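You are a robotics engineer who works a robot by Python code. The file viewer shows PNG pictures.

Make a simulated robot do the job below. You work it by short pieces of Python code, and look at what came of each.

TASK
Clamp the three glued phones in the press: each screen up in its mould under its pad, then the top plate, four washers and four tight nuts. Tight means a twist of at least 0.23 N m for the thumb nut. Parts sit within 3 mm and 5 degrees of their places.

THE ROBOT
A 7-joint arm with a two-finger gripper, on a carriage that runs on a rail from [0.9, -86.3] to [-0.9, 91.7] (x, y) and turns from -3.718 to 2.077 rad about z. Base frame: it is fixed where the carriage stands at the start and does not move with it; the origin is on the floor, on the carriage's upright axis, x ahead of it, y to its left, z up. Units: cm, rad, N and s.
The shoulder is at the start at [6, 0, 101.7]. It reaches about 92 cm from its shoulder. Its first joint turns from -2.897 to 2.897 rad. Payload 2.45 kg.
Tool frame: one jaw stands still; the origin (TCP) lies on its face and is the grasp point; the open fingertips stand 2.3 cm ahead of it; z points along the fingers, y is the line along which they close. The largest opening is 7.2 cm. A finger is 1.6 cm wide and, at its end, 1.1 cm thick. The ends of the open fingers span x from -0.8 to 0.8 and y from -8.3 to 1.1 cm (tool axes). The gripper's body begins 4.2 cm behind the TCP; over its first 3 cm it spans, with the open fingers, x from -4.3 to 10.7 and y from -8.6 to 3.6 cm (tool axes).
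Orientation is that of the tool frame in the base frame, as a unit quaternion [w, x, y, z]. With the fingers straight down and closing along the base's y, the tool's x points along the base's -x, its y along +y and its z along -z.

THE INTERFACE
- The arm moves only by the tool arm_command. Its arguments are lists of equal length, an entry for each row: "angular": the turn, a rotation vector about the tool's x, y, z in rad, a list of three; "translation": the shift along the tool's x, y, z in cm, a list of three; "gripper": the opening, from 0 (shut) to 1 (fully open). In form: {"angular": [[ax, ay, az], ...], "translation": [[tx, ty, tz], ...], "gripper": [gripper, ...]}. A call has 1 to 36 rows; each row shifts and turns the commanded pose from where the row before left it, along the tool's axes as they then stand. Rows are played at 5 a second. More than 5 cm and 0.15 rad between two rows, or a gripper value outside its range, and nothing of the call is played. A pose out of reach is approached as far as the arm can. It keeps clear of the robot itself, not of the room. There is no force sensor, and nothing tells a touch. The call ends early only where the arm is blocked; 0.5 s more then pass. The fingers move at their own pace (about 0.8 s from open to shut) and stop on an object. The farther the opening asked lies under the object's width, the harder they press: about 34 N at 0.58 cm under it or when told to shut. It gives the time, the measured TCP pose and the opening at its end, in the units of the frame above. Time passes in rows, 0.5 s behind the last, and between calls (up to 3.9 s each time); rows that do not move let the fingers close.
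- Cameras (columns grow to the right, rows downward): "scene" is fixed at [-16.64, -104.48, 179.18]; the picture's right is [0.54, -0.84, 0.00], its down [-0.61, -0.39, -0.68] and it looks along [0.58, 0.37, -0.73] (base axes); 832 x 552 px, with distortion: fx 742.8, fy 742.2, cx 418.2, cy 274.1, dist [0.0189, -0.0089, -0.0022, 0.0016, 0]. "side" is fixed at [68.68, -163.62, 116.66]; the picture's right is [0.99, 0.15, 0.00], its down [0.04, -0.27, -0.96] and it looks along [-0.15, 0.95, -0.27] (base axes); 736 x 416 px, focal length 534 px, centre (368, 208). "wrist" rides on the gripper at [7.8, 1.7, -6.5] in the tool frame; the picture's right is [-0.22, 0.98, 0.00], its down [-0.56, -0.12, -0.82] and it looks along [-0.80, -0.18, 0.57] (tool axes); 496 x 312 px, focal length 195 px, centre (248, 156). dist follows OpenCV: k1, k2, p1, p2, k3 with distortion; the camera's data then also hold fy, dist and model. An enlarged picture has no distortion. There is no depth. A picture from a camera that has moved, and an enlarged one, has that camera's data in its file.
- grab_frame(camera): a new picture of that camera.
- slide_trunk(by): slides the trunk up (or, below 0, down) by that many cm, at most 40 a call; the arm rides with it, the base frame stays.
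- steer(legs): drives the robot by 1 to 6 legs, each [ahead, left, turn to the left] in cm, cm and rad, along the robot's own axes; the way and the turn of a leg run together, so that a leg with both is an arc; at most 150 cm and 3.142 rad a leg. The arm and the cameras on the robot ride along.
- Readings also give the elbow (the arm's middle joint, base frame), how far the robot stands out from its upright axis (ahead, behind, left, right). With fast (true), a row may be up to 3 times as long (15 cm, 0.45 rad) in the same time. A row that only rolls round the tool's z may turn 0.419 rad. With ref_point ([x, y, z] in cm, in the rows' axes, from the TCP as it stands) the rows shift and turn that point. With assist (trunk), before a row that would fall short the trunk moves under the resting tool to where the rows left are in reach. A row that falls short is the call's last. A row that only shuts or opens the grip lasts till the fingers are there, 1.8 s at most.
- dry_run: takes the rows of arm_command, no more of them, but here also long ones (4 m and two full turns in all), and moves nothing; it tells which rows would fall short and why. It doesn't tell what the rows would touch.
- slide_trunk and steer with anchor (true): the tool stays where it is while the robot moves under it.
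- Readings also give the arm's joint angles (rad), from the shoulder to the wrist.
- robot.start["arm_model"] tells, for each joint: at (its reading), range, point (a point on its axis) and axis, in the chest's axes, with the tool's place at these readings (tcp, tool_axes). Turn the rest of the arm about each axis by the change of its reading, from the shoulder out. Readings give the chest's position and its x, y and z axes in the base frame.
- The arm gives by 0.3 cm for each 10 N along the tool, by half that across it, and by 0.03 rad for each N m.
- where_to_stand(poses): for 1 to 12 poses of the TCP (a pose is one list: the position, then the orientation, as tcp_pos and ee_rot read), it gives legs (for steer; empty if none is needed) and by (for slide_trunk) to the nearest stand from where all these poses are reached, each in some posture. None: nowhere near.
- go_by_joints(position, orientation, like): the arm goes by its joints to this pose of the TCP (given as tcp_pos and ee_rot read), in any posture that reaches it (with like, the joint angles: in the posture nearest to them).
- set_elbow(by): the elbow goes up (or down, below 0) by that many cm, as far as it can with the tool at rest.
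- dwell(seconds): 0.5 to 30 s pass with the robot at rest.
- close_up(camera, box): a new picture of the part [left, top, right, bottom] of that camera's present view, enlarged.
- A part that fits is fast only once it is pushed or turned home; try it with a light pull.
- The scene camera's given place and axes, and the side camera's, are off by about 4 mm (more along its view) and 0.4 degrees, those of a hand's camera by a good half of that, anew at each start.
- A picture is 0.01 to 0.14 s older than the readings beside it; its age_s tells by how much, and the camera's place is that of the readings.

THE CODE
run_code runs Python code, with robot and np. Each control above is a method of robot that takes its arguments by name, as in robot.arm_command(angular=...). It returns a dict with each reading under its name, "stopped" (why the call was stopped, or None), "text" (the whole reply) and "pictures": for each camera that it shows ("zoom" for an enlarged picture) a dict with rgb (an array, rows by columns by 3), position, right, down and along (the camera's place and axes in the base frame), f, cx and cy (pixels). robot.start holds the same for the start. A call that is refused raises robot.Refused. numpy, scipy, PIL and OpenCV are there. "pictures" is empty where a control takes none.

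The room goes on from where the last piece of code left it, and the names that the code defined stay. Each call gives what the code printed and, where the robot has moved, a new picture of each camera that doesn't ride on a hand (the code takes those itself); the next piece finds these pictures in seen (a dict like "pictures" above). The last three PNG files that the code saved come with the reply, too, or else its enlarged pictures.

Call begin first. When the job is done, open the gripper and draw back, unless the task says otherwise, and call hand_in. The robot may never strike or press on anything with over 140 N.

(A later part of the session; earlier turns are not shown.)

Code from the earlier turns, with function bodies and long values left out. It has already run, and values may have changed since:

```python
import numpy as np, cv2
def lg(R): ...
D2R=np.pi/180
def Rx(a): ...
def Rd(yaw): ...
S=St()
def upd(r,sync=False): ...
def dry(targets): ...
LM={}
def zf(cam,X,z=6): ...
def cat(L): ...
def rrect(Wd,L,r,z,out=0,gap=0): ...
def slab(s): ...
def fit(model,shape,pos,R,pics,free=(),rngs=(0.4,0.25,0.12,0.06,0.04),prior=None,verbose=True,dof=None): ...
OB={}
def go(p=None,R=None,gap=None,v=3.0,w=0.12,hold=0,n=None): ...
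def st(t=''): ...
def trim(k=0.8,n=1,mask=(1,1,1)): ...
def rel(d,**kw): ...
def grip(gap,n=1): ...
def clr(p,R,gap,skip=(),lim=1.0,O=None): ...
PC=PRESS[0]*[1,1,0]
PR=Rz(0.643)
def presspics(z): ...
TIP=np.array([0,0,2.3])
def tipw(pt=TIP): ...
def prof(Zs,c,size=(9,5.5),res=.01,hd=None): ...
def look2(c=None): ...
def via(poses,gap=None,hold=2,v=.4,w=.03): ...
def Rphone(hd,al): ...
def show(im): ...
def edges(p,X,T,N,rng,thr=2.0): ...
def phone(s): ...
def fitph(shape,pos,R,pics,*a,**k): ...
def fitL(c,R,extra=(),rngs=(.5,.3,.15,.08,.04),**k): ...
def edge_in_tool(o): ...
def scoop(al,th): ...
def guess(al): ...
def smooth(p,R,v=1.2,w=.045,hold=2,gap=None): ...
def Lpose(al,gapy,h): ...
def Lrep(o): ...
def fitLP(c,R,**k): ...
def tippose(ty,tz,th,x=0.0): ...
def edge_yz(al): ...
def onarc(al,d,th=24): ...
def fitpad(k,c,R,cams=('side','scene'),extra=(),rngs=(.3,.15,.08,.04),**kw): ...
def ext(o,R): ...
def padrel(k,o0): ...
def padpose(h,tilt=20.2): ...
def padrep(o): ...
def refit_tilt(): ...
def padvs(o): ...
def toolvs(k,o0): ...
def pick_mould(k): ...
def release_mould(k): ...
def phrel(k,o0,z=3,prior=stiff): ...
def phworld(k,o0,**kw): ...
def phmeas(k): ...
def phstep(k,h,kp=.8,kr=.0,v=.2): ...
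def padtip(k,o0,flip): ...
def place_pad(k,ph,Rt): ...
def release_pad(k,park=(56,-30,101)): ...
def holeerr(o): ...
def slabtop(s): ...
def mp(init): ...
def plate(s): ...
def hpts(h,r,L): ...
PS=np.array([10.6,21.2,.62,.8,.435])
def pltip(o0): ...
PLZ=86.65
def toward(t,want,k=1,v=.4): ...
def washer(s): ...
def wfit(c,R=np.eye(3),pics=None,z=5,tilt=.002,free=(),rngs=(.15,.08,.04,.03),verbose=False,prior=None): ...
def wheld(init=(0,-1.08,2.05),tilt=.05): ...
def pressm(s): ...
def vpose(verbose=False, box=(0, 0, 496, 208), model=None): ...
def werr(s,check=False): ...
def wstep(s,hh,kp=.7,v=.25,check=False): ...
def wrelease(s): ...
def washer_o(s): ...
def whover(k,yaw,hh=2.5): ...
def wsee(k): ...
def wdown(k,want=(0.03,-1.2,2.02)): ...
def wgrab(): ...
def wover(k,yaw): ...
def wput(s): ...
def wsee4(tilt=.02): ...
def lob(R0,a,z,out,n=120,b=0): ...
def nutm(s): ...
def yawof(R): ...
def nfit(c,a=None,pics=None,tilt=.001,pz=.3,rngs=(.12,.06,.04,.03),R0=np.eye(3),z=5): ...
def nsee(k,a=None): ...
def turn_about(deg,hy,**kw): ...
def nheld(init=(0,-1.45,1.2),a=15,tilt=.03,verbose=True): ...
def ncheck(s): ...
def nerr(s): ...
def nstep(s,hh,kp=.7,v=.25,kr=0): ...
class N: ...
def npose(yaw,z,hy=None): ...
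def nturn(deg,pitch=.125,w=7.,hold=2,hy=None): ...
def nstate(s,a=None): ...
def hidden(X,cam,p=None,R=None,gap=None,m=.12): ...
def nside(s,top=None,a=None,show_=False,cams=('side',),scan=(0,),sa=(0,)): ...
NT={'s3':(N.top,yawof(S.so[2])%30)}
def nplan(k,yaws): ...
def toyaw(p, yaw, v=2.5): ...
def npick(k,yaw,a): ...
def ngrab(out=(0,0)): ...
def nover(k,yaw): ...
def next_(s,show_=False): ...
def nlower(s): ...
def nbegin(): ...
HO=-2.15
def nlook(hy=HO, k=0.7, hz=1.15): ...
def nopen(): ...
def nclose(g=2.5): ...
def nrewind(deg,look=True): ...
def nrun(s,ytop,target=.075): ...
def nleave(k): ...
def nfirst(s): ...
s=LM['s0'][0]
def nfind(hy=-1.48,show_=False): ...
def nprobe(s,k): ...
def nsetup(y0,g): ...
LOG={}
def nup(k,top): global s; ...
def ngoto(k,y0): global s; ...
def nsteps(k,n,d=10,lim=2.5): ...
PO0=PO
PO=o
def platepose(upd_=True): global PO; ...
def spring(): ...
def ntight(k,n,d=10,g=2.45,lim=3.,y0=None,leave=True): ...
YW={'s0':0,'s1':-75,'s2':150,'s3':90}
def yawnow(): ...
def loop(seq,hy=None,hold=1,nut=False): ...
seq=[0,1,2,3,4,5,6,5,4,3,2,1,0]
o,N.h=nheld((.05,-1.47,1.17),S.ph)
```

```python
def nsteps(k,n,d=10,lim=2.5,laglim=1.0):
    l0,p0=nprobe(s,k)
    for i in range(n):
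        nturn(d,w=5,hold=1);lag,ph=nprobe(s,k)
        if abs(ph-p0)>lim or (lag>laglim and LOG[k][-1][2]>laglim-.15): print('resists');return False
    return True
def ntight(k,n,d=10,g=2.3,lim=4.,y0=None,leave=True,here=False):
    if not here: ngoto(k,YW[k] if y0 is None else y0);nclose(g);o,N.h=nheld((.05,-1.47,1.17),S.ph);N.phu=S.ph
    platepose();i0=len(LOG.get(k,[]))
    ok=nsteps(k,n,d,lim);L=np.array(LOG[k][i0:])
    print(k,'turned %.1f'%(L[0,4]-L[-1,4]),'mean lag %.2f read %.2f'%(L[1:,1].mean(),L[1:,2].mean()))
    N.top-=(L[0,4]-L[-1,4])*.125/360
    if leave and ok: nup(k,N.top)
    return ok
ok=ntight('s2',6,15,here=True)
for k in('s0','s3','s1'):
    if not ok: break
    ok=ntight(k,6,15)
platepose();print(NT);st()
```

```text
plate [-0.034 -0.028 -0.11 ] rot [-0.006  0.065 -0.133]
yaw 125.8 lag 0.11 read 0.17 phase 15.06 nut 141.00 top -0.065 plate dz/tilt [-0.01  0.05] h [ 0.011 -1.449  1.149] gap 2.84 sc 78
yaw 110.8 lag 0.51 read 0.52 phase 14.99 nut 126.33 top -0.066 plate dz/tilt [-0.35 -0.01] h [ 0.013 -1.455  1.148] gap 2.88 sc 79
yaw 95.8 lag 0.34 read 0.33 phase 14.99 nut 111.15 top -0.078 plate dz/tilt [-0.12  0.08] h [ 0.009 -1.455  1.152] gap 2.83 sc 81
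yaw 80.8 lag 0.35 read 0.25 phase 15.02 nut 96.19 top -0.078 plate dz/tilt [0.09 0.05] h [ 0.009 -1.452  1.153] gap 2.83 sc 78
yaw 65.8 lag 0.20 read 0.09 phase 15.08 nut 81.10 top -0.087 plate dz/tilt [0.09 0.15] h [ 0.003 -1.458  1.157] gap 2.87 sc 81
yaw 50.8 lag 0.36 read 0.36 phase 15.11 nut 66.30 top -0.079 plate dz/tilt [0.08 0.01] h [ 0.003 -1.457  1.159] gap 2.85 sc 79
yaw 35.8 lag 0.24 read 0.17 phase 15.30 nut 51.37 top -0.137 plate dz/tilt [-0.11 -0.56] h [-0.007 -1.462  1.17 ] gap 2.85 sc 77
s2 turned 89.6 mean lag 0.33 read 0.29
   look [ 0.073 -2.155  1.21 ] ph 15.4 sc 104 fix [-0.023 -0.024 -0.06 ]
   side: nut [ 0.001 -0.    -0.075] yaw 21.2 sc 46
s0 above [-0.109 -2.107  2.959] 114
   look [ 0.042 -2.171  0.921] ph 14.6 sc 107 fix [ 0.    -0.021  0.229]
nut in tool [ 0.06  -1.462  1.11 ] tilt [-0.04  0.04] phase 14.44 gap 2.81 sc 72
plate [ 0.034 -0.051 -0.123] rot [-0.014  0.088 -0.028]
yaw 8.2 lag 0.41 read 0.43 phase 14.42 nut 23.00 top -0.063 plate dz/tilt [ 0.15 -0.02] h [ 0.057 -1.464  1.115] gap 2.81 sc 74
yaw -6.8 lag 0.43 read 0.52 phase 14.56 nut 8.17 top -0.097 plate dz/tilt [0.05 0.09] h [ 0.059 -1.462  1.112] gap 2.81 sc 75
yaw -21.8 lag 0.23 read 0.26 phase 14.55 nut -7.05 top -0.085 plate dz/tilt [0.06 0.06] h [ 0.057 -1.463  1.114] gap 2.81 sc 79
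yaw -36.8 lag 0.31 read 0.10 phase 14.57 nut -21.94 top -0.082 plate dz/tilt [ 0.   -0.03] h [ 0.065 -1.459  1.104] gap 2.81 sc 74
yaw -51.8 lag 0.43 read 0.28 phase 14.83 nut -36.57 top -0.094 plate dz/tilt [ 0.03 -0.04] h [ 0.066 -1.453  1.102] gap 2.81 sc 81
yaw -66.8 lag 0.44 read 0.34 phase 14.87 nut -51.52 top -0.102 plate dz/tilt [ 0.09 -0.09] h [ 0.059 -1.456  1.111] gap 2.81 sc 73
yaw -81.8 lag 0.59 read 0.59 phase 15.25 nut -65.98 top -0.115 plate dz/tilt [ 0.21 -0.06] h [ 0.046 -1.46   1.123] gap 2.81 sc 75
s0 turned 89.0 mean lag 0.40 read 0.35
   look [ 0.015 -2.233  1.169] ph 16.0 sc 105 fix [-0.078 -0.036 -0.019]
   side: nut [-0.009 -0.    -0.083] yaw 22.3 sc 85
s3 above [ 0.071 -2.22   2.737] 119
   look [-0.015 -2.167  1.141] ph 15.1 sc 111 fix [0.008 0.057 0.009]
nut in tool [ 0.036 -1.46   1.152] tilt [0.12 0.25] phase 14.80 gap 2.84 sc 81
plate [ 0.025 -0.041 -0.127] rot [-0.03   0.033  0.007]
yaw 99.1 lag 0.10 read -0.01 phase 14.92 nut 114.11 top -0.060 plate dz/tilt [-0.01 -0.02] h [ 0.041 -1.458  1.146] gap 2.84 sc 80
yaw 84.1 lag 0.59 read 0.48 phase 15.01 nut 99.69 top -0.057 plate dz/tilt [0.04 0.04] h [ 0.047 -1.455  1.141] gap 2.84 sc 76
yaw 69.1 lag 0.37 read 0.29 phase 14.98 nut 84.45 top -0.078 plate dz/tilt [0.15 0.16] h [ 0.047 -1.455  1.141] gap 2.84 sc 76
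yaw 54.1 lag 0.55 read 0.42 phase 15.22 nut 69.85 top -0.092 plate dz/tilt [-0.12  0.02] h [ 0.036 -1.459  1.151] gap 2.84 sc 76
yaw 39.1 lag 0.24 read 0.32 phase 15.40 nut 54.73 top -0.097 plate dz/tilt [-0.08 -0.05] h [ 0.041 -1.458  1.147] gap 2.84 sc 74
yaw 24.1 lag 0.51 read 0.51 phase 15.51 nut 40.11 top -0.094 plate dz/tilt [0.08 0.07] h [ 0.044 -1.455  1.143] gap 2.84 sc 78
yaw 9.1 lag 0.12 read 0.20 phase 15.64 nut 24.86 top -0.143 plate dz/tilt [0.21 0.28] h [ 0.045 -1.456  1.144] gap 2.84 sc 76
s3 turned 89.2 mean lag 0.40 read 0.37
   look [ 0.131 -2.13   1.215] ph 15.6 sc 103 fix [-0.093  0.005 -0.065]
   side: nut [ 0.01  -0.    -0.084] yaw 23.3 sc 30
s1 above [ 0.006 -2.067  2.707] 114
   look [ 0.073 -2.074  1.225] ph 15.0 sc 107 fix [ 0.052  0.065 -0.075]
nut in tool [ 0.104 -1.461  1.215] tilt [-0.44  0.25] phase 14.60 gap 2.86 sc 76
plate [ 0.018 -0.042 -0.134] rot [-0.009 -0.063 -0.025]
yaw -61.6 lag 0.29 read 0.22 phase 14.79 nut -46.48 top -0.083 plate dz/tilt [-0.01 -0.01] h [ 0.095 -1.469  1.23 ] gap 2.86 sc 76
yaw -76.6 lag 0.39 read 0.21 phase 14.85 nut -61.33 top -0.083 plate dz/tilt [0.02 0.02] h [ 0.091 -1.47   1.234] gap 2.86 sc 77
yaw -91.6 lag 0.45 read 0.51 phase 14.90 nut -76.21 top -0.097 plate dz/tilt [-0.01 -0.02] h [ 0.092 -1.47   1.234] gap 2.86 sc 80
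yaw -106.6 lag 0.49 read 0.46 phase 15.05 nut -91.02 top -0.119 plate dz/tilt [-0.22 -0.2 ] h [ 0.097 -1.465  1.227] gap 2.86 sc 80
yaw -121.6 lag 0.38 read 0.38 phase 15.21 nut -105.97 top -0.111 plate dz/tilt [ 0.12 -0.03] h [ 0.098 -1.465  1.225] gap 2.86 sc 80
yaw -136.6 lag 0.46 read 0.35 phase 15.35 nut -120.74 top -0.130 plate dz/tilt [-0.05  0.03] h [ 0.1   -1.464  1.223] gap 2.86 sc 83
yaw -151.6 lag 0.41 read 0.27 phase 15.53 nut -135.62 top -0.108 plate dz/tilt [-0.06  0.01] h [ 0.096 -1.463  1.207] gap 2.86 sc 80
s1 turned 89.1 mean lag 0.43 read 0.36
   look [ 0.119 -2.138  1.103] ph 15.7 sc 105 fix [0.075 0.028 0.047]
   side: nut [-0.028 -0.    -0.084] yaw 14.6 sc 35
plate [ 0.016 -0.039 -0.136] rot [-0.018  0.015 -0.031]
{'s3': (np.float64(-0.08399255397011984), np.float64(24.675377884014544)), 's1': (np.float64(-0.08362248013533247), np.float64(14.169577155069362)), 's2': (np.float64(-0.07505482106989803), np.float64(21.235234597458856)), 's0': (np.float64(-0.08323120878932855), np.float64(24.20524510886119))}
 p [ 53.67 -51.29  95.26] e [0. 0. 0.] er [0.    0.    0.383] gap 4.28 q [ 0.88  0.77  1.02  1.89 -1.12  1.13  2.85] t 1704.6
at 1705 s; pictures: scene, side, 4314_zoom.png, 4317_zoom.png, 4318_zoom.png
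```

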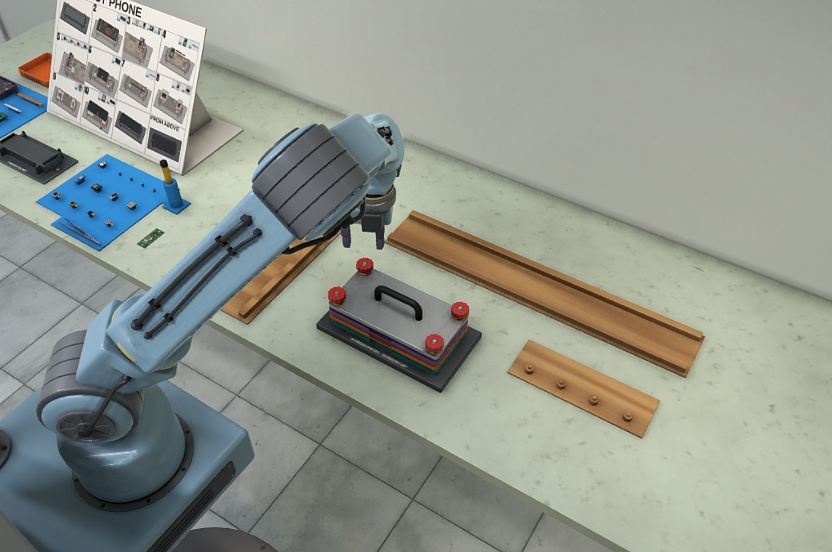

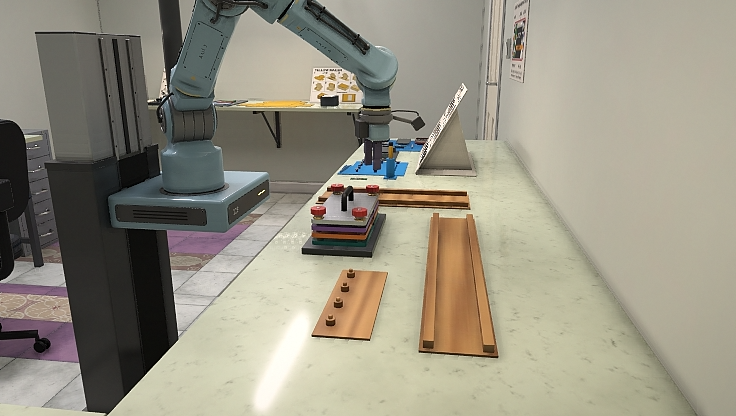

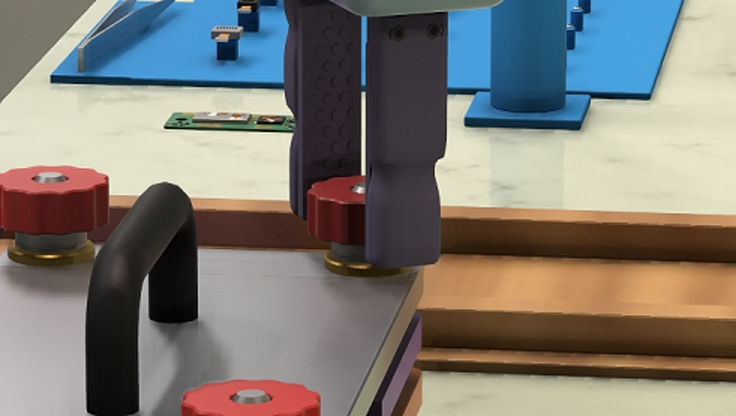

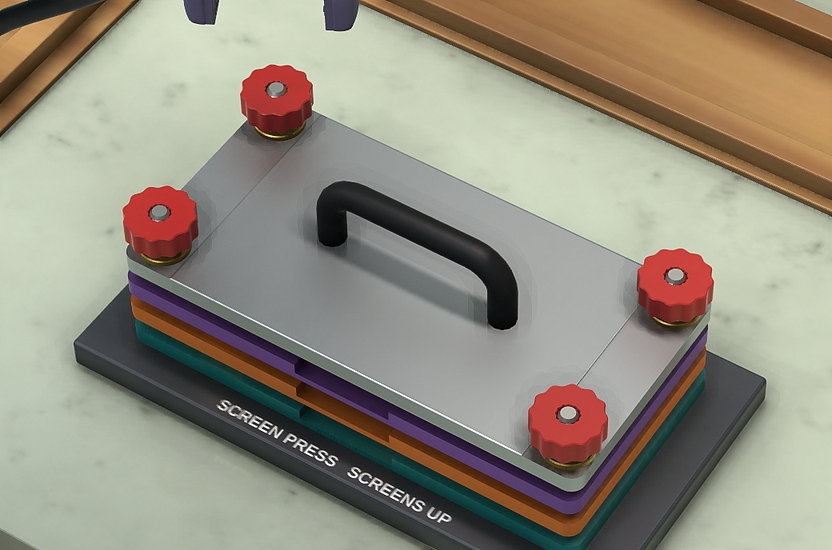

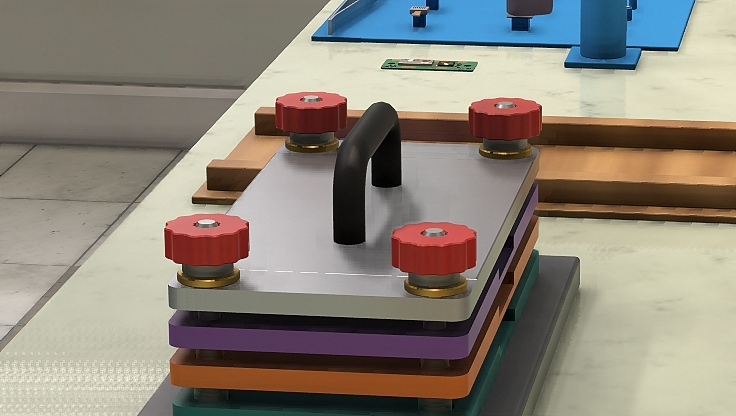

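```python
print(S.r['elbow'])
toyaw(S.tp+[0,0,3],-60)
r=robot.set_elbow(by=8);upd(r);r=robot.dwell(seconds=.6);upd(r,True);S.off=np.zeros(3);S.offR=np.eye(3);S.tp=S.p.copy();S.tR=Rd(N.yaw);go(hold=2);st();print(S.r['elbow'])
def twist(n=7,d=1.,hy=None,quiet=True):
    # back n steps, forth n steps; half the loop width is twist + the arm's own friction
    y0=N.yaw;B=[];F=[]
    for i in range(1,n+1):
        nturn(-d,w=5,hold=1,hy=hy);B.append(yawnow())
    for i in range(1,n+1):
        nturn(d,w=5,hold=1,hy=hy);F.append(yawnow())
    B=np.array(B)[1:];F=np.array(F)[1:];w=F.mean(0)-B.mean(0)
    print('   loop width vision %.2f read %.2f'%tuple(w),'fwd',np.round(F[:,0],2),'back',np.round(B[:,0],2));return w.mean()
TW={}
def nround(k,n,d=15,free=False,test=True):
    ngoto(k,YW[k]);nclose(2.3);o,N.h=nheld((.05,-1.47,1.17),S.ph);N.phu=S.ph
    ok=ntight(k,n,d,here=True,leave=False)
    if test: w=twist();TW.setdefault(k,[]).append((round(N.top,3),round(w,2)))
    if free:
        nopen();w0=twist(hy=HO);TW.setdefault('free',[]).append(round(w0,2));grip(4.3,1)
        rel((0,0,2.2),v=.6);N.top=nside(s,N.top);NT[k]=(N.top,(N.yaw+S.ph)%30);rel((0,0,3.3),v=1.5,hold=2);S.off=S.cp-S.p;S.tp=S.p.copy();S.tR=Rd(N.yaw)
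    else: nup(k,N.top)
    return ok
YW={'s0':0,'s1':-45,'s2':135,'s3':90}
ok=nround('s2',6,free=True)
if ok: ok=nround('s0',6,free=True)
print(TW)
```

```text
[27.55, -62.83, 129.74]
 p [ 53.53 -51.25  98.19] e [ 0.02 -0.02  0.01] er [ 0.256 -0.015  0.155] gap 4.28 q [ 0.54  0.52  0.47  1.86 -0.56  0.97  0.86] t 1712.2
[27.07, -51.83, 135.65]
s2 above [ 0.231 -2.104  2.685] 118
   look [ 0.001 -2.287  1.146] ph 15.5 sc 107 fix [0.088 0.112 0.004]
nut in tool [-0.007 -1.455  1.072] tilt [-0.19  0.04] phase 14.91 gap 2.86 sc 77
plate [ 0.019 -0.04  -0.138] rot [-0.009  0.041 -0.067]
yaw 126.2 lag 0.27 read 0.28 phase 14.94 nut 141.44 top -0.105 plate dz/tilt [-0.07  0.07] h [-0.012 -1.456  1.079] gap 2.86 sc 78
yaw 111.2 lag 0.23 read 0.11 phase 14.86 nut 126.33 top -0.113 plate dz/tilt [-0.31 -0.02] h [-0.011 -1.458  1.08 ] gap 2.86 sc 77
yaw 96.2 lag 0.44 read 0.25 phase 14.95 nut 111.62 top -0.121 plate dz/tilt [-0.29 -0.03] h [-0.014 -1.46   1.082] gap 2.86 sc 79
yaw 81.2 lag 0.53 read 0.49 phase 14.93 nut 96.69 top -0.128 plate dz/tilt [-0.02  0.11] h [-0.015 -1.46   1.085] gap 2.86 sc 77
yaw 66.2 lag 0.15 read 0.10 phase 14.87 nut 81.26 top -0.127 plate dz/tilt [-0.02  0.18] h [-0.014 -1.46   1.083] gap 2.86 sc 78
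yaw 51.2 lag 0.33 read 0.20 phase 14.98 nut 66.54 top -0.110 plate dz/tilt [0.02 0.03] h [ 0.003 -1.452  1.067] gap 2.86 sc 78
yaw 36.2 lag 0.82 read 0.49 phase 28.44 nut 65.50 top -0.074 plate dz/tilt [-0.29 -0.32] h [ 0.211 -1.464  1.101] gap 2.86 sc 79
resists
s2 turned 75.9 mean lag 0.42 read 0.27
   loop width vision 0.90 read 0.76 fwd [0.42 0.71 0.61 0.46 0.69 0.47] back [-0.43 -0.32 -0.38 -0.3  -0.22 -0.42]
   look [ 0.126 -2.136  1.212] ph 29.4 sc 108 fix [-0.078 -0.04  -0.062]
   loop width vision -0.03 read -0.07 fwd [ 0.04 -0.01 -0.04 -0.03 -0.06 -0.06] back [-0.03 -0.04 -0.03  0.12  0.04 -0.  ]
   side: nut [ 0.   -0.   -0.11] yaw 5.9 sc 82
{'s2': [(np.float64(-0.101), np.float64(0.83))], 'free': [np.float64(-0.05)]}
at 1752 s; pictures: scene, side, 4590_zoom.png, 4591_zoom.png, 4594_zoom.png
```

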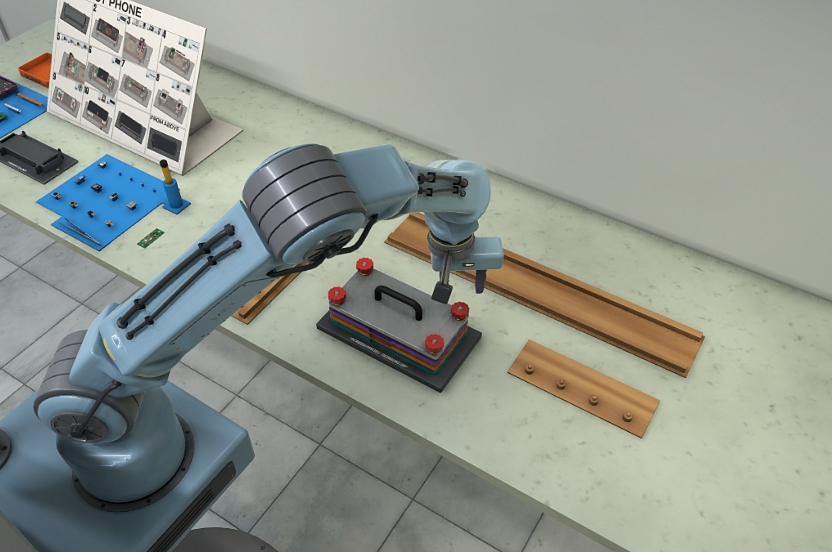

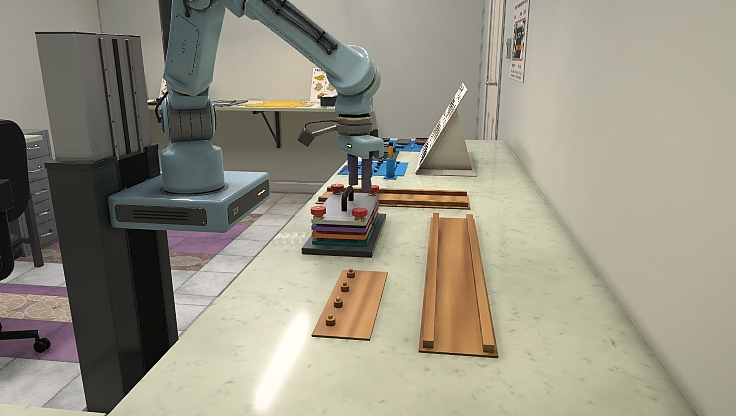

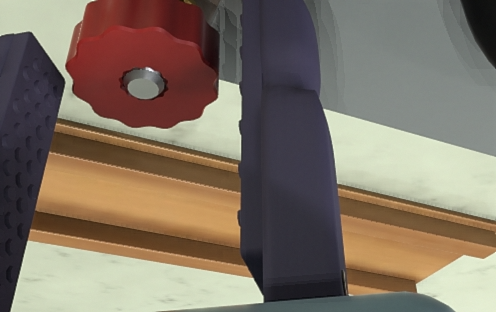

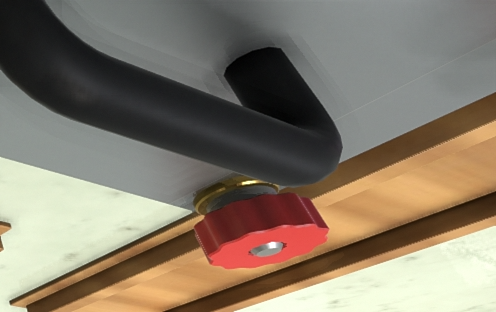

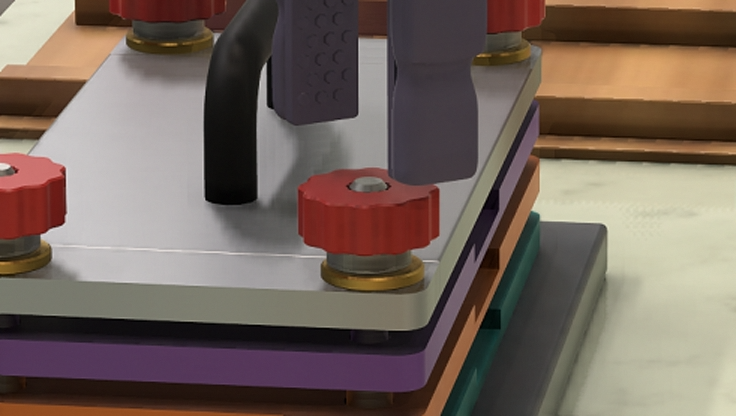

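```python
for k in('s0','s1','s3'):
    ok=nround(k,7,test=False)
platepose();print(NT)
```

```text
s0 above [-0.138 -2.19   2.856] 114
   look [ 0.047 -2.138  1.18 ] ph 14.5 sc 102 fix [-0.009  0.01  -0.03 ]
nut in tool [ 0.127 -1.455  1.235] tilt [-0.01  0.52] phase 14.10 gap 2.86 sc 78
plate [ 0.031 -0.046 -0.144] rot [ 0.009  0.079 -0.023]
yaw 9.2 lag 0.29 read 0.31 phase 14.36 nut 23.85 top -0.096 plate dz/tilt [-0.08  0.03] h [ 0.13  -1.459  1.233] gap 2.86 sc 79
yaw -5.8 lag 0.42 read 0.29 phase 14.45 nut 9.07 top -0.094 plate dz/tilt [-0.06  0.01] h [ 0.13  -1.46   1.234] gap 2.86 sc 78
yaw -20.8 lag 0.36 read 0.29 phase 14.62 nut -5.82 top -0.102 plate dz/tilt [0.12 0.13] h [ 0.137 -1.453  1.224] gap 2.86 sc 80
yaw -35.8 lag 0.24 read 0.16 phase 14.71 nut -20.85 top -0.096 plate dz/tilt [-0.04 -0.08] h [ 0.146 -1.45   1.212] gap 2.86 sc 75
yaw -50.8 lag 0.75 read 0.48 phase 17.60 nut -32.45 top -0.102 plate dz/tilt [0.15 0.01] h [ 0.218 -1.452  1.2  ] gap 2.86 sc 76
yaw -65.8 lag 0.60 read 0.39 phase 19.05 nut -46.14 top -0.129 plate dz/tilt [0.14 0.11] h [ 0.188 -1.46   1.227] gap 2.86 sc 77
resists
s0 turned 70.0 mean lag 0.47 read 0.32
   look [ 0.181 -2.258  1.222] ph 19.1 sc 106 fix [-0.157  0.084 -0.071]
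   side: nut [ 0.001 -0.    -0.104] yaw 13.4 sc 88
s1 above [ 0.067 -2.183  2.72 ] 112
   look [-0.015 -2.055  1.271] ph 14.9 sc 106 fix [ 0.095  0.054 -0.122]
nut in tool [-0.013 -1.459  1.198] tilt [0.2  0.08] phase 14.88 gap 2.82 sc 75
plate [ 0.026 -0.043 -0.151] rot [-0.029  0.033 -0.054]
yaw -30.8 lag 0.19 read 0.20 phase 14.89 nut -15.75 top -0.091 plate dz/tilt [ 0.02 -0.04] h [-0.007 -1.456  1.19 ] gap 2.82 sc 76
yaw -45.8 lag 0.19 read -0.07 phase 14.79 nut -30.85 top -0.097 plate dz/tilt [ 0.06 -0.07] h [-0.007 -1.455  1.19 ] gap 2.82 sc 76
yaw -60.8 lag 0.38 read 0.26 phase 14.75 nut -45.70 top -0.102 plate dz/tilt [0.07 0.05] h [-0.004 -1.454  1.187] gap 2.82 sc 78
yaw -75.8 lag 0.35 read 0.37 phase 14.81 nut -60.67 top -0.110 plate dz/tilt [ 0.1  -0.03] h [-0.006 -1.455  1.19 ] gap 2.82 sc 75
yaw -90.8 lag -0.08 read -0.14 phase 14.81 nut -76.10 top -0.122 plate dz/tilt [-0.1  -0.04] h [-0.005 -1.456  1.187] gap 2.82 sc 78
yaw -105.8 lag 0.13 read -0.02 phase 14.80 nut -90.90 top -0.147 plate dz/tilt [-0.31 -0.18] h [-0.009 -1.457  1.192] gap 2.82 sc 79
yaw -120.8 lag -0.05 read -0.09 phase 14.81 nut -106.07 top -0.145 plate dz/tilt [ 0.13 -0.03] h [-0.009 -1.459  1.193] gap 2.82 sc 78
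yaw -135.8 lag 0.22 read -0.01 phase 14.95 nut -120.66 top -0.174 plate dz/tilt [0.11 0.08] h [-0.017 -1.463  1.203] gap 2.82 sc 80
s1 turned 104.9 mean lag 0.16 read 0.04
   look [ 0.158 -2.116  1.105] ph 14.9 sc 108 fix [0.109 0.058 0.045]
   side: nut [ 0.012  0.    -0.108] yaw 28.9 sc 58
s3 above [-0.066 -2.117  2.676] 118
   look [ 0.186 -2.217  1.245] ph 15.4 sc 104 fix [ 0.091 -0.133 -0.096]
nut in tool [ 0.048 -1.452  1.137] tilt [-0.14  0.63] phase 15.02 gap 2.85 sc 78
plate [ 0.024 -0.037 -0.159] rot [-0.059  0.073 -0.044]
yaw 99.7 lag 0.14 read 0.05 phase 15.41 nut 115.23 top -0.079 plate dz/tilt [-0.15 -0.03] h [ 0.053 -1.452  1.132] gap 2.85 sc 76
yaw 84.7 lag 0.21 read -0.03 phase 15.43 nut 100.32 top -0.079 plate dz/tilt [-0.12  0.16] h [ 0.054 -1.45   1.13 ] gap 2.85 sc 76
yaw 69.7 lag 0.22 read 0.12 phase 15.49 nut 85.38 top -0.100 plate dz/tilt [0.15 0.07] h [ 0.056 -1.451  1.129] gap 2.85 sc 75
yaw 54.7 lag 0.18 read 0.20 phase 15.91 nut 70.77 top -0.100 plate dz/tilt [0.01 0.18] h [ 0.073 -1.447  1.118] gap 2.85 sc 75
yaw 39.7 lag 0.63 read 0.46 phase 24.58 nut 64.89 top -0.125 plate dz/tilt [-0.08 -0.26] h [ 0.146 -1.444  1.125] gap 2.85 sc 75
resists
s3 turned 50.3 mean lag 0.31 read 0.19
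   look [ 0.096 -2.122  1.123] ph 25.2 sc 106 fix [-0.06  -0.014  0.028]
   side: nut [-0.017 -0.    -0.094] yaw 4.7 sc 48
plate [ 0.023 -0.035 -0.161] rot [-0.06   0.051 -0.074]
{'s3': (np.float64(-0.0941033403600926), np.float64(4.878344890700916)), 's1': (np.float64(-0.10807155822692494), np.float64(29.04145943826589)), 's2': (np.float64(-0.10961774797685564), np.float64(5.58610811634783)), 's0': (np.float64(-0.1041365657867459), np.float64(13.330129334867884))}
at 1817 s; pictures: scene, side, 4798_zoom.png, 4801_zoom.png, 4802_zoom.png
```

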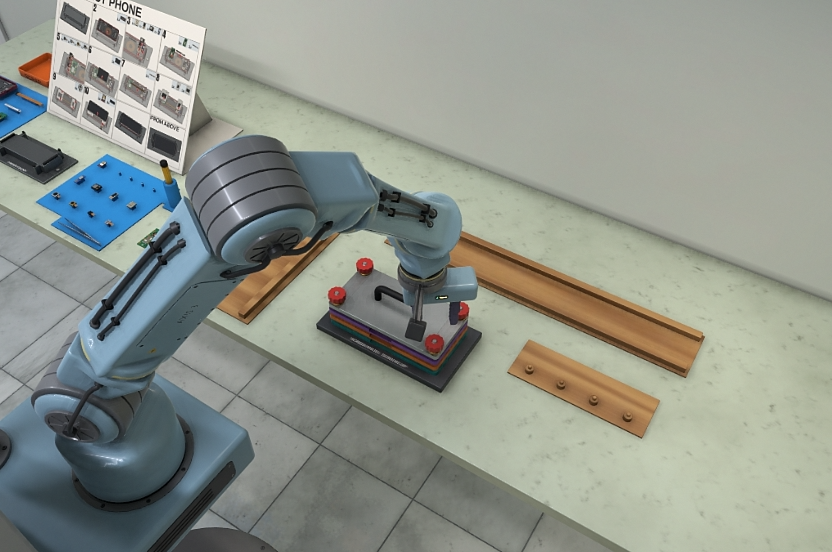

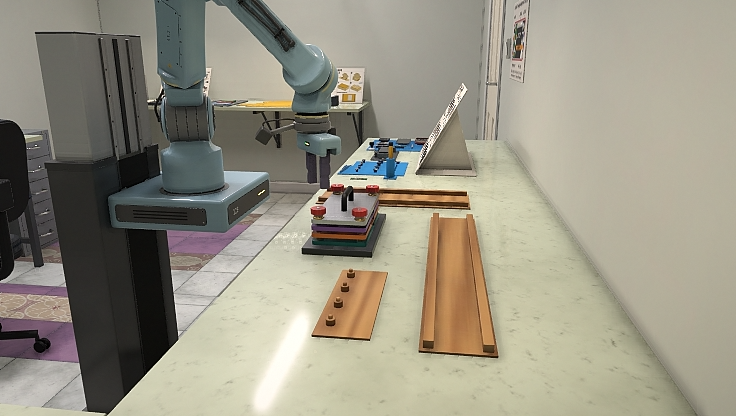

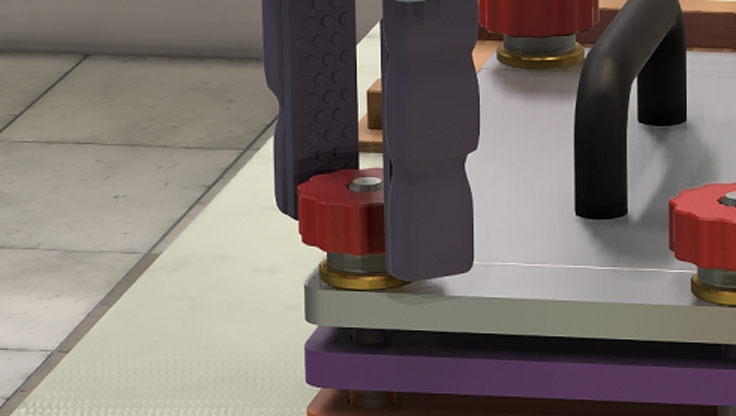

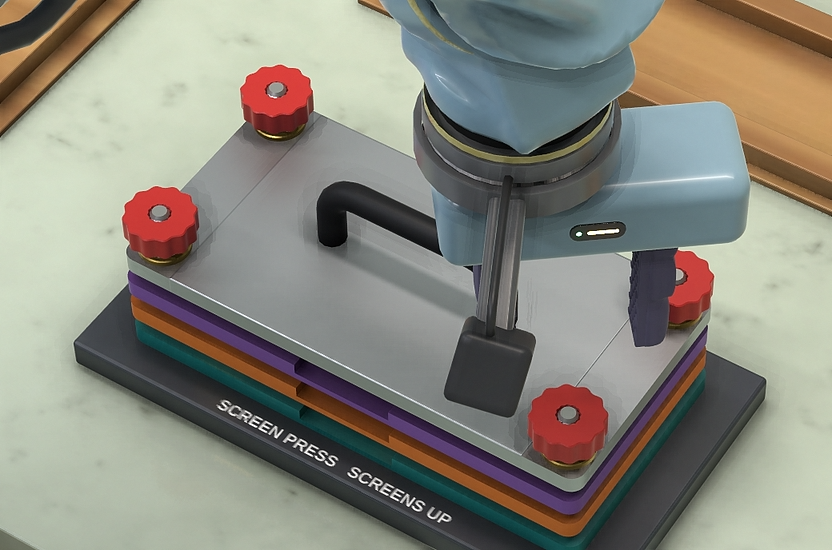

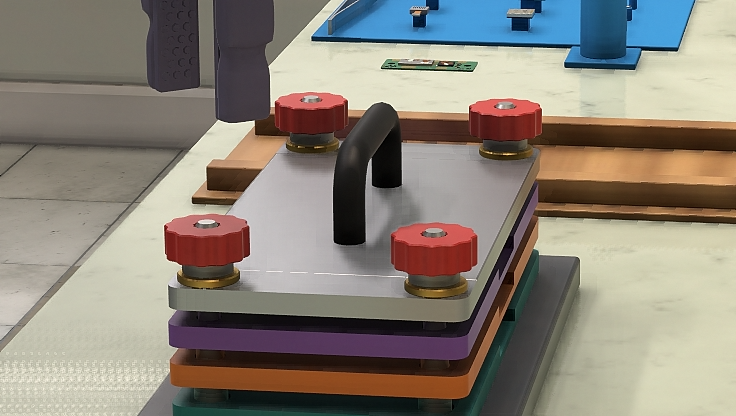

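```python
HIST=[]
def nprobe2(k):
    vp,vR=vpose();o,h=nheld(N.h,S.ph,verbose=False,tilt=.002)
    if S.sc<68: o,h=nfind()
    N.h=h;lag=lg(vR@S.cR.T)[2]/D2R;rd=lg(S.R@S.cR.T)[2]/D2R
    N.phu+=(S.ph-N.phu+12)%30-12;return N.yaw+lag+N.phu,lag,rd,h
def nstall(k,push=.1,d=10,nmax=12,need=2,g=0.,verbose=True):
    ngoto(k,YW[k]);l0=yawnow();nclose(2.3);grip(g,1);o,N.h=nheld((.05,-1.47,1.17),S.ph);N.phu=S.ph;platepose()
    hy=-1.455+push;nturn(0,hy=hy,hold=1)
    a0,lag,rd,h=nprobe2(k);a=a0;cnt=0;rows=[]
    for i in range(nmax):
        nturn(d,w=5,hold=1,hy=hy,pitch=.06);a2,lag,rd,h=nprobe2(k);rows.append((a-a2,lag,rd,h[0],S.sc));cnt=cnt+1 if a-a2<.3*d else 0;a=a2
        if cnt>=need or abs(h[0])>.5 or S.q[6]>2.8: break
    rows=np.array(rows);print(k,'open lag %.2f'%l0[0],'turned %.1f'%(a0-a),'stalled',cnt>=need)
    if verbose: print(np.round(rows.T,2))
    N.top-=(a0-a)*.125/360;HIST.append((k,round(a0-a,1),cnt>=need))
    nturn(0,hold=0);d_=spring();nup(k,N.top)
YW={'s0':15,'s1':-30,'s2':135,'s3':105}
for k in('s2','s0','s1','s3'): nstall(k)
platepose();print(HIST);st()
```

```text
s2 above [ 0.149 -2.298  2.691] 116
   look [-0.022 -2.179  1.18 ] ph 14.9 sc 108 fix [-0.029  0.062 -0.03 ]
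nut in tool [ 0.126 -1.461  1.101] tilt [-0.46  0.01] phase 14.61 gap 2.85 sc 79
plate [ 0.025 -0.037 -0.164] rot [-0.057  0.112 -0.096]
s2 open lag 0.12 turned 0.2 stalled True
[[ 0.22 -0.02]
 [ 0.68  0.56]
 [ 0.64  0.49]
 [-0.01  0.08]
 [79.   77.  ]]
   spring-back 0.56 deg (read 0.57), shift [-0.042 -0.021 -0.001] dq7 0.46 -> 0.33 Nm
   look [ 0.041 -2.106  1.105] ph 4.8 sc 107 fix [-0.037 -0.023  0.045]
   side: nut [ 0.008 -0.    -0.104] yaw 5.0 sc 94
s0 above [ 0.006 -2.109  2.799] 113
   look [ 0.127 -2.203  1.156] ph 15.5 sc 103 fix [-0.052 -0.088 -0.006]
nut in tool [ 0.078 -1.457  1.194] tilt [0.12 0.62] phase 15.14 gap 2.83 sc 76
plate [ 0.023 -0.034 -0.162] rot [-0.071  0.03  -0.074]
s0 open lag 0.05 turned 58.2 stalled True
[[ 9.71  9.88  9.8   9.89  9.84  9.21 -0.24  0.09]
 [ 0.39  0.44  0.67  0.35  0.36  0.37  0.94  0.27]
 [ 0.43  0.39  0.41  0.31  0.24  0.24  0.71  0.23]
 [ 0.08  0.08  0.08  0.09  0.08  0.07  0.06  0.14]
 [79.   75.   77.   75.   78.   80.   76.   79.  ]]
   spring-back 0.04 deg (read 0.00), shift [0.088 0.074 0.007] dq7 0.00 -> 0.02 Nm
   look [ 0.095 -2.223  1.207] ph 7.3 sc 106 fix [-0.092 -0.002 -0.057]
   side: nut [-0.002 -0.    -0.129] yaw 15.2 sc 74
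s1 above [-0.044 -2.296  2.639] 116
   look [ 0.078 -2.064  1.122] ph 15.3 sc 110 fix [-0.012  0.093  0.028]
nut in tool [ 0.109 -1.454  1.215] tilt [0.3  0.55] phase 15.04 gap 2.83 sc 79
plate [ 0.017 -0.032 -0.167] rot [-0.097  0.03  -0.057]
s1 open lag 0.01 turned 30.9 stalled True
[[ 9.6   9.92  9.55  0.93  0.89]
 [ 0.4   0.19  0.61  1.09  0.34]
 [ 0.42  0.21  0.42  0.93  0.2 ]
 [ 0.13  0.12  0.13  0.11  0.11]
 [81.   83.   81.   78.   69.  ]]
   spring-back 0.09 deg (read -0.00), shift [0.041 0.025 0.002] dq7 0.57 -> 0.05 Nm
   look [ 0.153 -2.147  1.266] ph 5.5 sc 101 fix [-0.044  0.105 -0.115]
   side: nut [ 0.015 -0.    -0.129] yaw 0.8 sc 80
s3 above [-0.062 -2.201  2.69 ] 117
   look [ 0.082 -2.227  1.051] ph 15.2 sc 104 fix [ 0.087 -0.014  0.098]
nut in tool [ 0.054 -1.454  1.139] tilt [-0.32  0.41] phase 14.47 gap 2.84 sc 78
plate [ 0.012 -0.028 -0.166] rot [-0.065  0.005 -0.048]
s3 open lag -0.10 turned -0.1 stalled True
[[-0.14 -0.  ]
 [ 0.65  0.54]
 [ 0.42  0.45]
 [ 0.07 -0.08]
 [80.   76.  ]]
   spring-back 0.61 deg (read 0.49), shift [-0.045  0.142  0.013] dq7 0.69 -> 0.35 Nm
   look [ 0.193 -2.013  1.144] ph 5.1 sc 103 fix [-0.136 -0.153  0.006]
   side: nut [-0.007 -0.    -0.098] yaw 4.9 sc 95
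plate [ 0.014 -0.028 -0.167] rot [-0.097  0.041 -0.05 ]
[('s2', np.float64(0.2), True), ('s0', np.float64(58.2), True), ('s1', np.float64(30.9), True), ('s3', np.float64(-0.1), True)]
 p [ 42.53 -68.07  95.07] e [0. 0. 0.] er [0.244 0.567 0.284] gap 4.23 q [ 1.29  0.65  0.92  2.   -0.96  0.99 -1.81] t 1903.2
at 1903 s; pictures: scene, side, 5129_zoom.png, 5132_zoom.png, 5133_zoom.png
```

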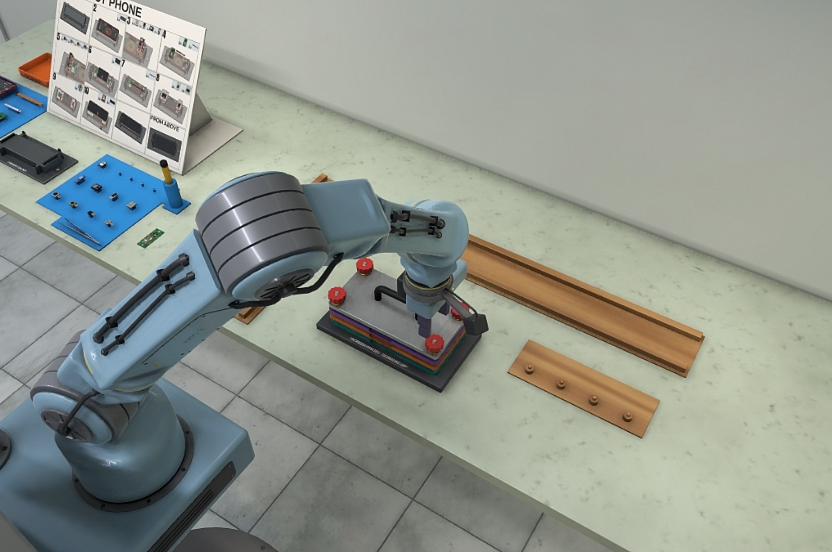

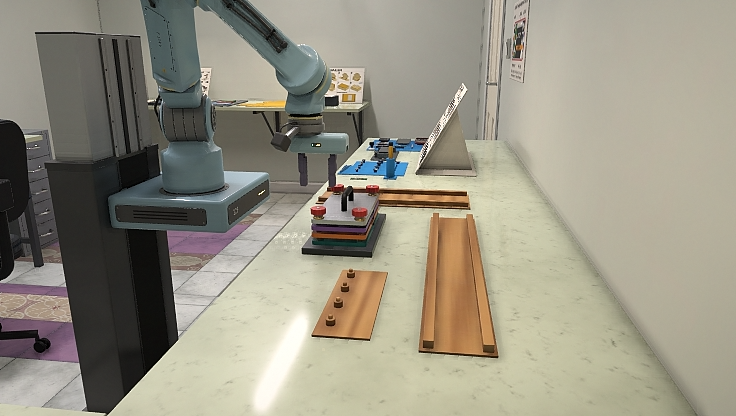

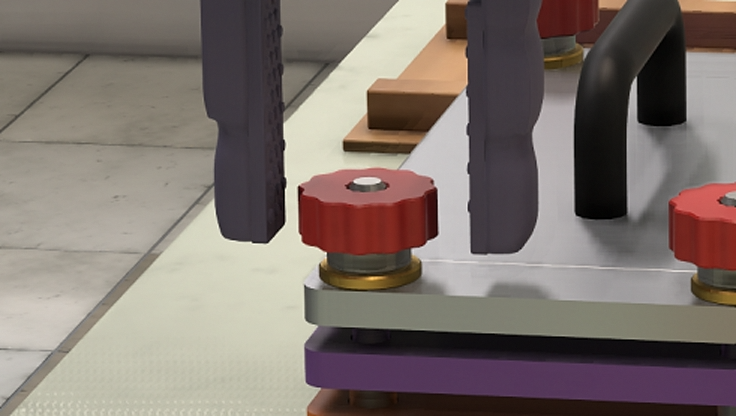

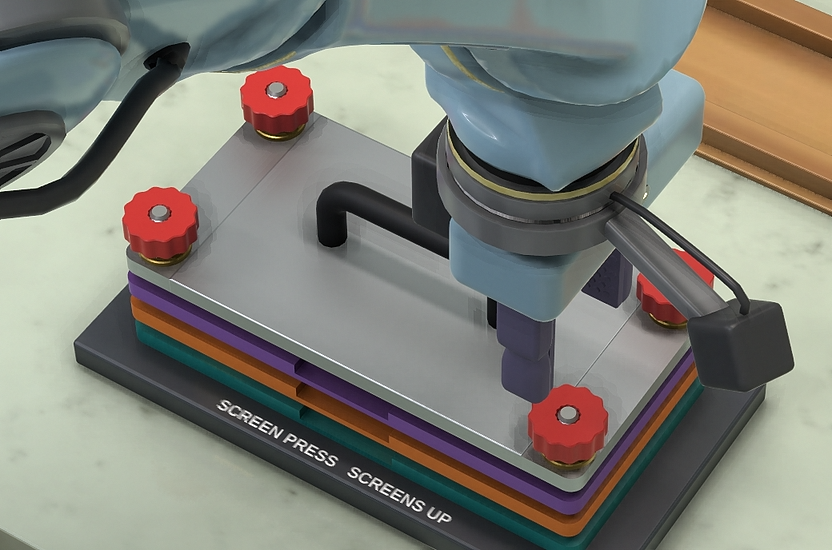

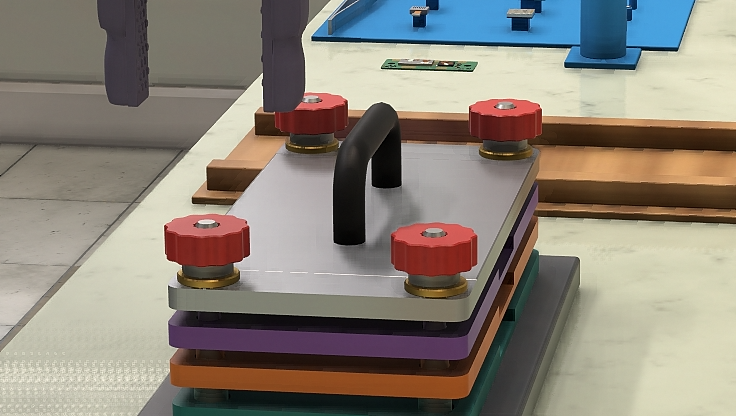

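```python
for k in('s1','s2','s0','s3'): nstall(k,d=4,nmax=20,need=2)
platepose();print(HIST);st()
```

```text
s1 above [ 0.135 -2.221  2.781] 115
   look [ 0.026 -2.159  1.168] ph 15.2 sc 106 fix [ 0.011 -0.012 -0.019]
nut in tool [ 0.038 -1.459  1.196] tilt [0.42 0.27] phase 14.96 gap 2.88 sc 81
plate [ 0.015 -0.028 -0.168] rot [-0.108  0.064 -0.052]
s1 open lag 0.00 turned 0.1 stalled True
[[ 0.13 -0.06]
 [ 1.06  1.1 ]
 [ 0.94  1.09]
 [ 0.   -0.04]
 [77.   78.  ]]
   spring-back 0.93 deg (read 0.92), shift [ 0.069  0.021 -0.001] dq7 0.69 -> 0.54 Nm
   look [ 0.004 -2.118  1.203] ph 23.3 sc 107 fix [ 0.045  0.015 -0.053]
   side: nut [ 0.022 -0.    -0.129] yaw 0.1 sc 46
s2 above [ 0.103 -2.112  2.703] 114
   look [ 0.001 -2.139  1.135] ph 15.1 sc 110 fix [-0.037  0.016  0.015]
nut in tool [ 0.137 -1.462  1.131] tilt [-0.31  0.15] phase 14.28 gap 2.81 sc 78
plate [ 0.015 -0.026 -0.171] rot [-0.094  0.066 -0.046]
s2 open lag -0.14 turned -0.2 stalled True
[[-0.09 -0.07]
 [ 0.83  0.84]
 [ 0.8   0.69]
 [ 0.14  0.04]
 [80.   80.  ]]
   spring-back 0.49 deg (read 0.47), shift [-0.049 -0.014 -0.03 ] dq7 0.52 -> 0.28 Nm
   look [ 0.037 -2.135  1.117] ph 22.7 sc 106 fix [-0.012 -0.008  0.033]
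   side: nut [ 0.01  -0.    -0.104] yaw 4.5 sc 88
s0 above [-0.004 -2.024  2.803] 115
   look [ 0.006 -2.193  1.092] ph 15.3 sc 103 fix [ 0.034 -0.043  0.057]
nut in tool [ 0.024 -1.458  1.185] tilt [0.13 0.46] phase 14.82 gap 2.88 sc 75
plate [ 0.015 -0.026 -0.168] rot [-0.105 -0.011 -0.055]
s0 open lag -0.03 turned 0.0 stalled True
[[-0.11  0.14]
 [ 1.01  0.65]
 [ 0.77  0.63]
 [-0.02  0.  ]
 [79.   77.  ]]
   spring-back 0.51 deg (read 0.46), shift [ 0.003  0.052 -0.003] dq7 0.40 -> 0.30 Nm
   look [ 0.05  -2.113  1.18 ] ph 23.1 sc 106 fix [-0.006  0.038 -0.03 ]
   side: nut [ 0.011 -0.    -0.128] yaw 15.7 sc 28
s3 above [ 0.146 -2.198  2.624] 115
   look [-0.041 -2.155  1.215] ph 15.1 sc 108 fix [-0.023  0.078 -0.064]
nut in tool [ 0.074 -1.454  1.096] tilt [-0.42  0.57] phase 14.58 gap 2.83 sc 80
plate [ 0.011 -0.026 -0.168] rot [-0.082 -0.01  -0.046]
s3 open lag 0.14 turned -0.1 stalled True
[[ 0.04 -0.09]
 [ 1.17  0.93]
 [ 1.05  0.72]
 [-0.    0.09]
 [80.   83.  ]]
   spring-back 0.50 deg (read 0.73), shift [-0.033 -0.079  0.013] dq7 0.29 -> 0.29 Nm
   look [ 0.06  -2.19   1.129] ph 23.4 sc 109 fix [ 0.044 -0.012  0.02 ]
   side: nut [-0.007 -0.    -0.098] yaw 4.9 sc 96
plate [ 0.014 -0.024 -0.165] rot [-0.089  0.023 -0.054]
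[('s2', np.float64(0.2), True), ('s0', np.float64(58.2), True), ('s1', np.float64(30.9), True), ('s3', np.float64(-0.1), True), ('s1', np.float64(0.1), True), ('s2', np.float64(-0.2), True), ('s0', np.float64(0.0), True), ('s3', np.float64(-0.1), True)]
 p [ 42.7  -68.61  95.06] e [0. 0. 0.] er [ 0.522  0.462 -0.177] gap 4.27 q [ 1.33  0.69  0.97  1.99 -1.02  1.03 -2.  ] t 1986.6
at 1987 s; pictures: scene, side, 5385_zoom.png, 5388_zoom.png, 5389_zoom.png
```

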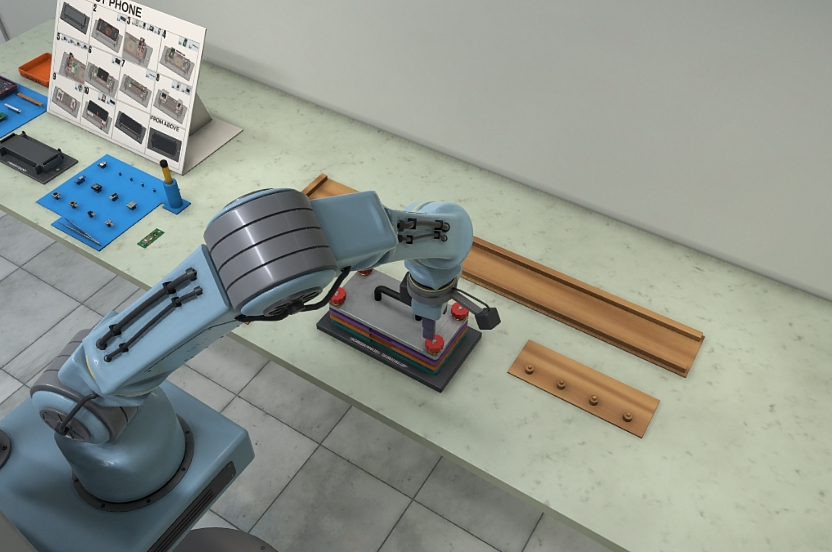

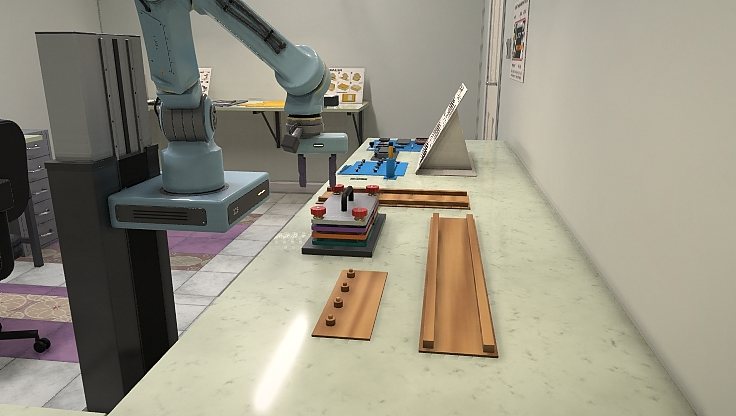

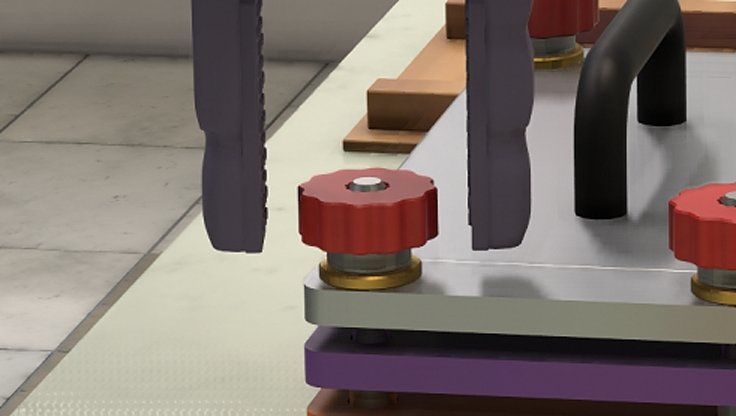

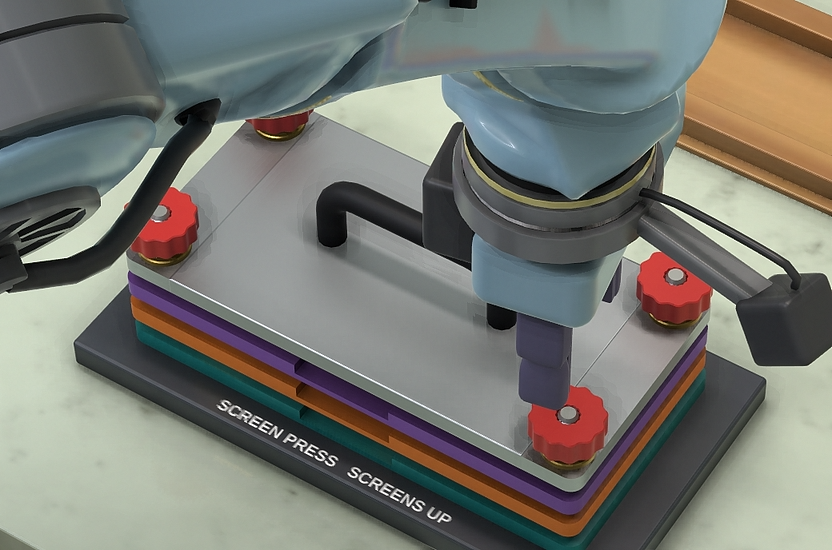

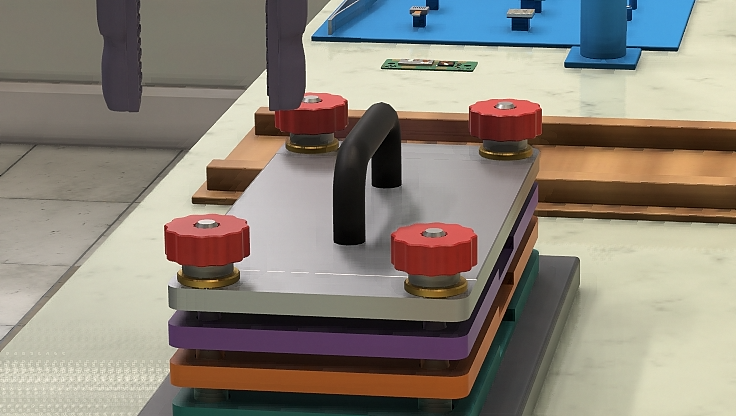

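```python
rel((0,0,5),v=2)
toyaw((45,-79,100),90);trim(.6)
for k in('n1','n2','n3','n4'): LM[k][0][2]=88.5
Rt=Rx(33)@Rd(90)
print('tool z',Rt[:,2],'tool x',Rt[:,0])
tip=np.array([45.5,-77.,81.6]);pt=tip-Rt@TIP;print('cam',pt+Rt@[7.8,1.7,-6.5])
print(clr(pt,Rt,7.2,lim=2.5));print(dry([(pt+[0,0,14],Rt),(pt,Rt)]))
for k,key in(('t','mt'),('o','mo'),('p','mp')):
    ref=OB[key];m=lambda sh:cat([rrect(10.6,21.2,.61,-.8,1),rrect(10.6,21.2,.61,0,1,4.4)])
    o=fit(m,[0.],ref[1]-[0,0,{'t':0,'o':.05,'p':.1}[k]],ref[2],[zf('scene',PC+[0,0,84],4.2),zf('side',PC+[0,-3,84],5)],rngs=(.12,.06,.04),prior=np.array([.3,.3,.3,.003,.003,.02]),verbose=False)
    print(k,'vs press',PR.T@(o[1]-PC),'yaw %.2f'%(yawof(o[2])-.643),'moved',o[1]-ref[1])
```

```text
tool z [ 0.     0.545 -0.839] tool x [-0.    -0.839 -0.545]
cam [ 43.8   -88.334  84.732]
{'peg0:mov': 2.07, 'board:mov': 1.03, 'table:fix': 1.15, 'table:mov': 1.15, 'table:cam': 2.41}
every row is in reach
t vs press [ 0.042 -0.011 82.172] yaw 0.04 moved [ 0.039 -0.002 -0.004]
o vs press [-0.027  0.046 83.653] yaw 0.04 moved [ 0.01   0.031 -0.081]
p vs press [-0.03   0.038 85.093] yaw 0.01 moved [ 0.006  0.012 -0.133]
at 1990 s; pictures: scene, side, 5398_zoom.png, 5399_zoom.png, 5400_zoom.png
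```

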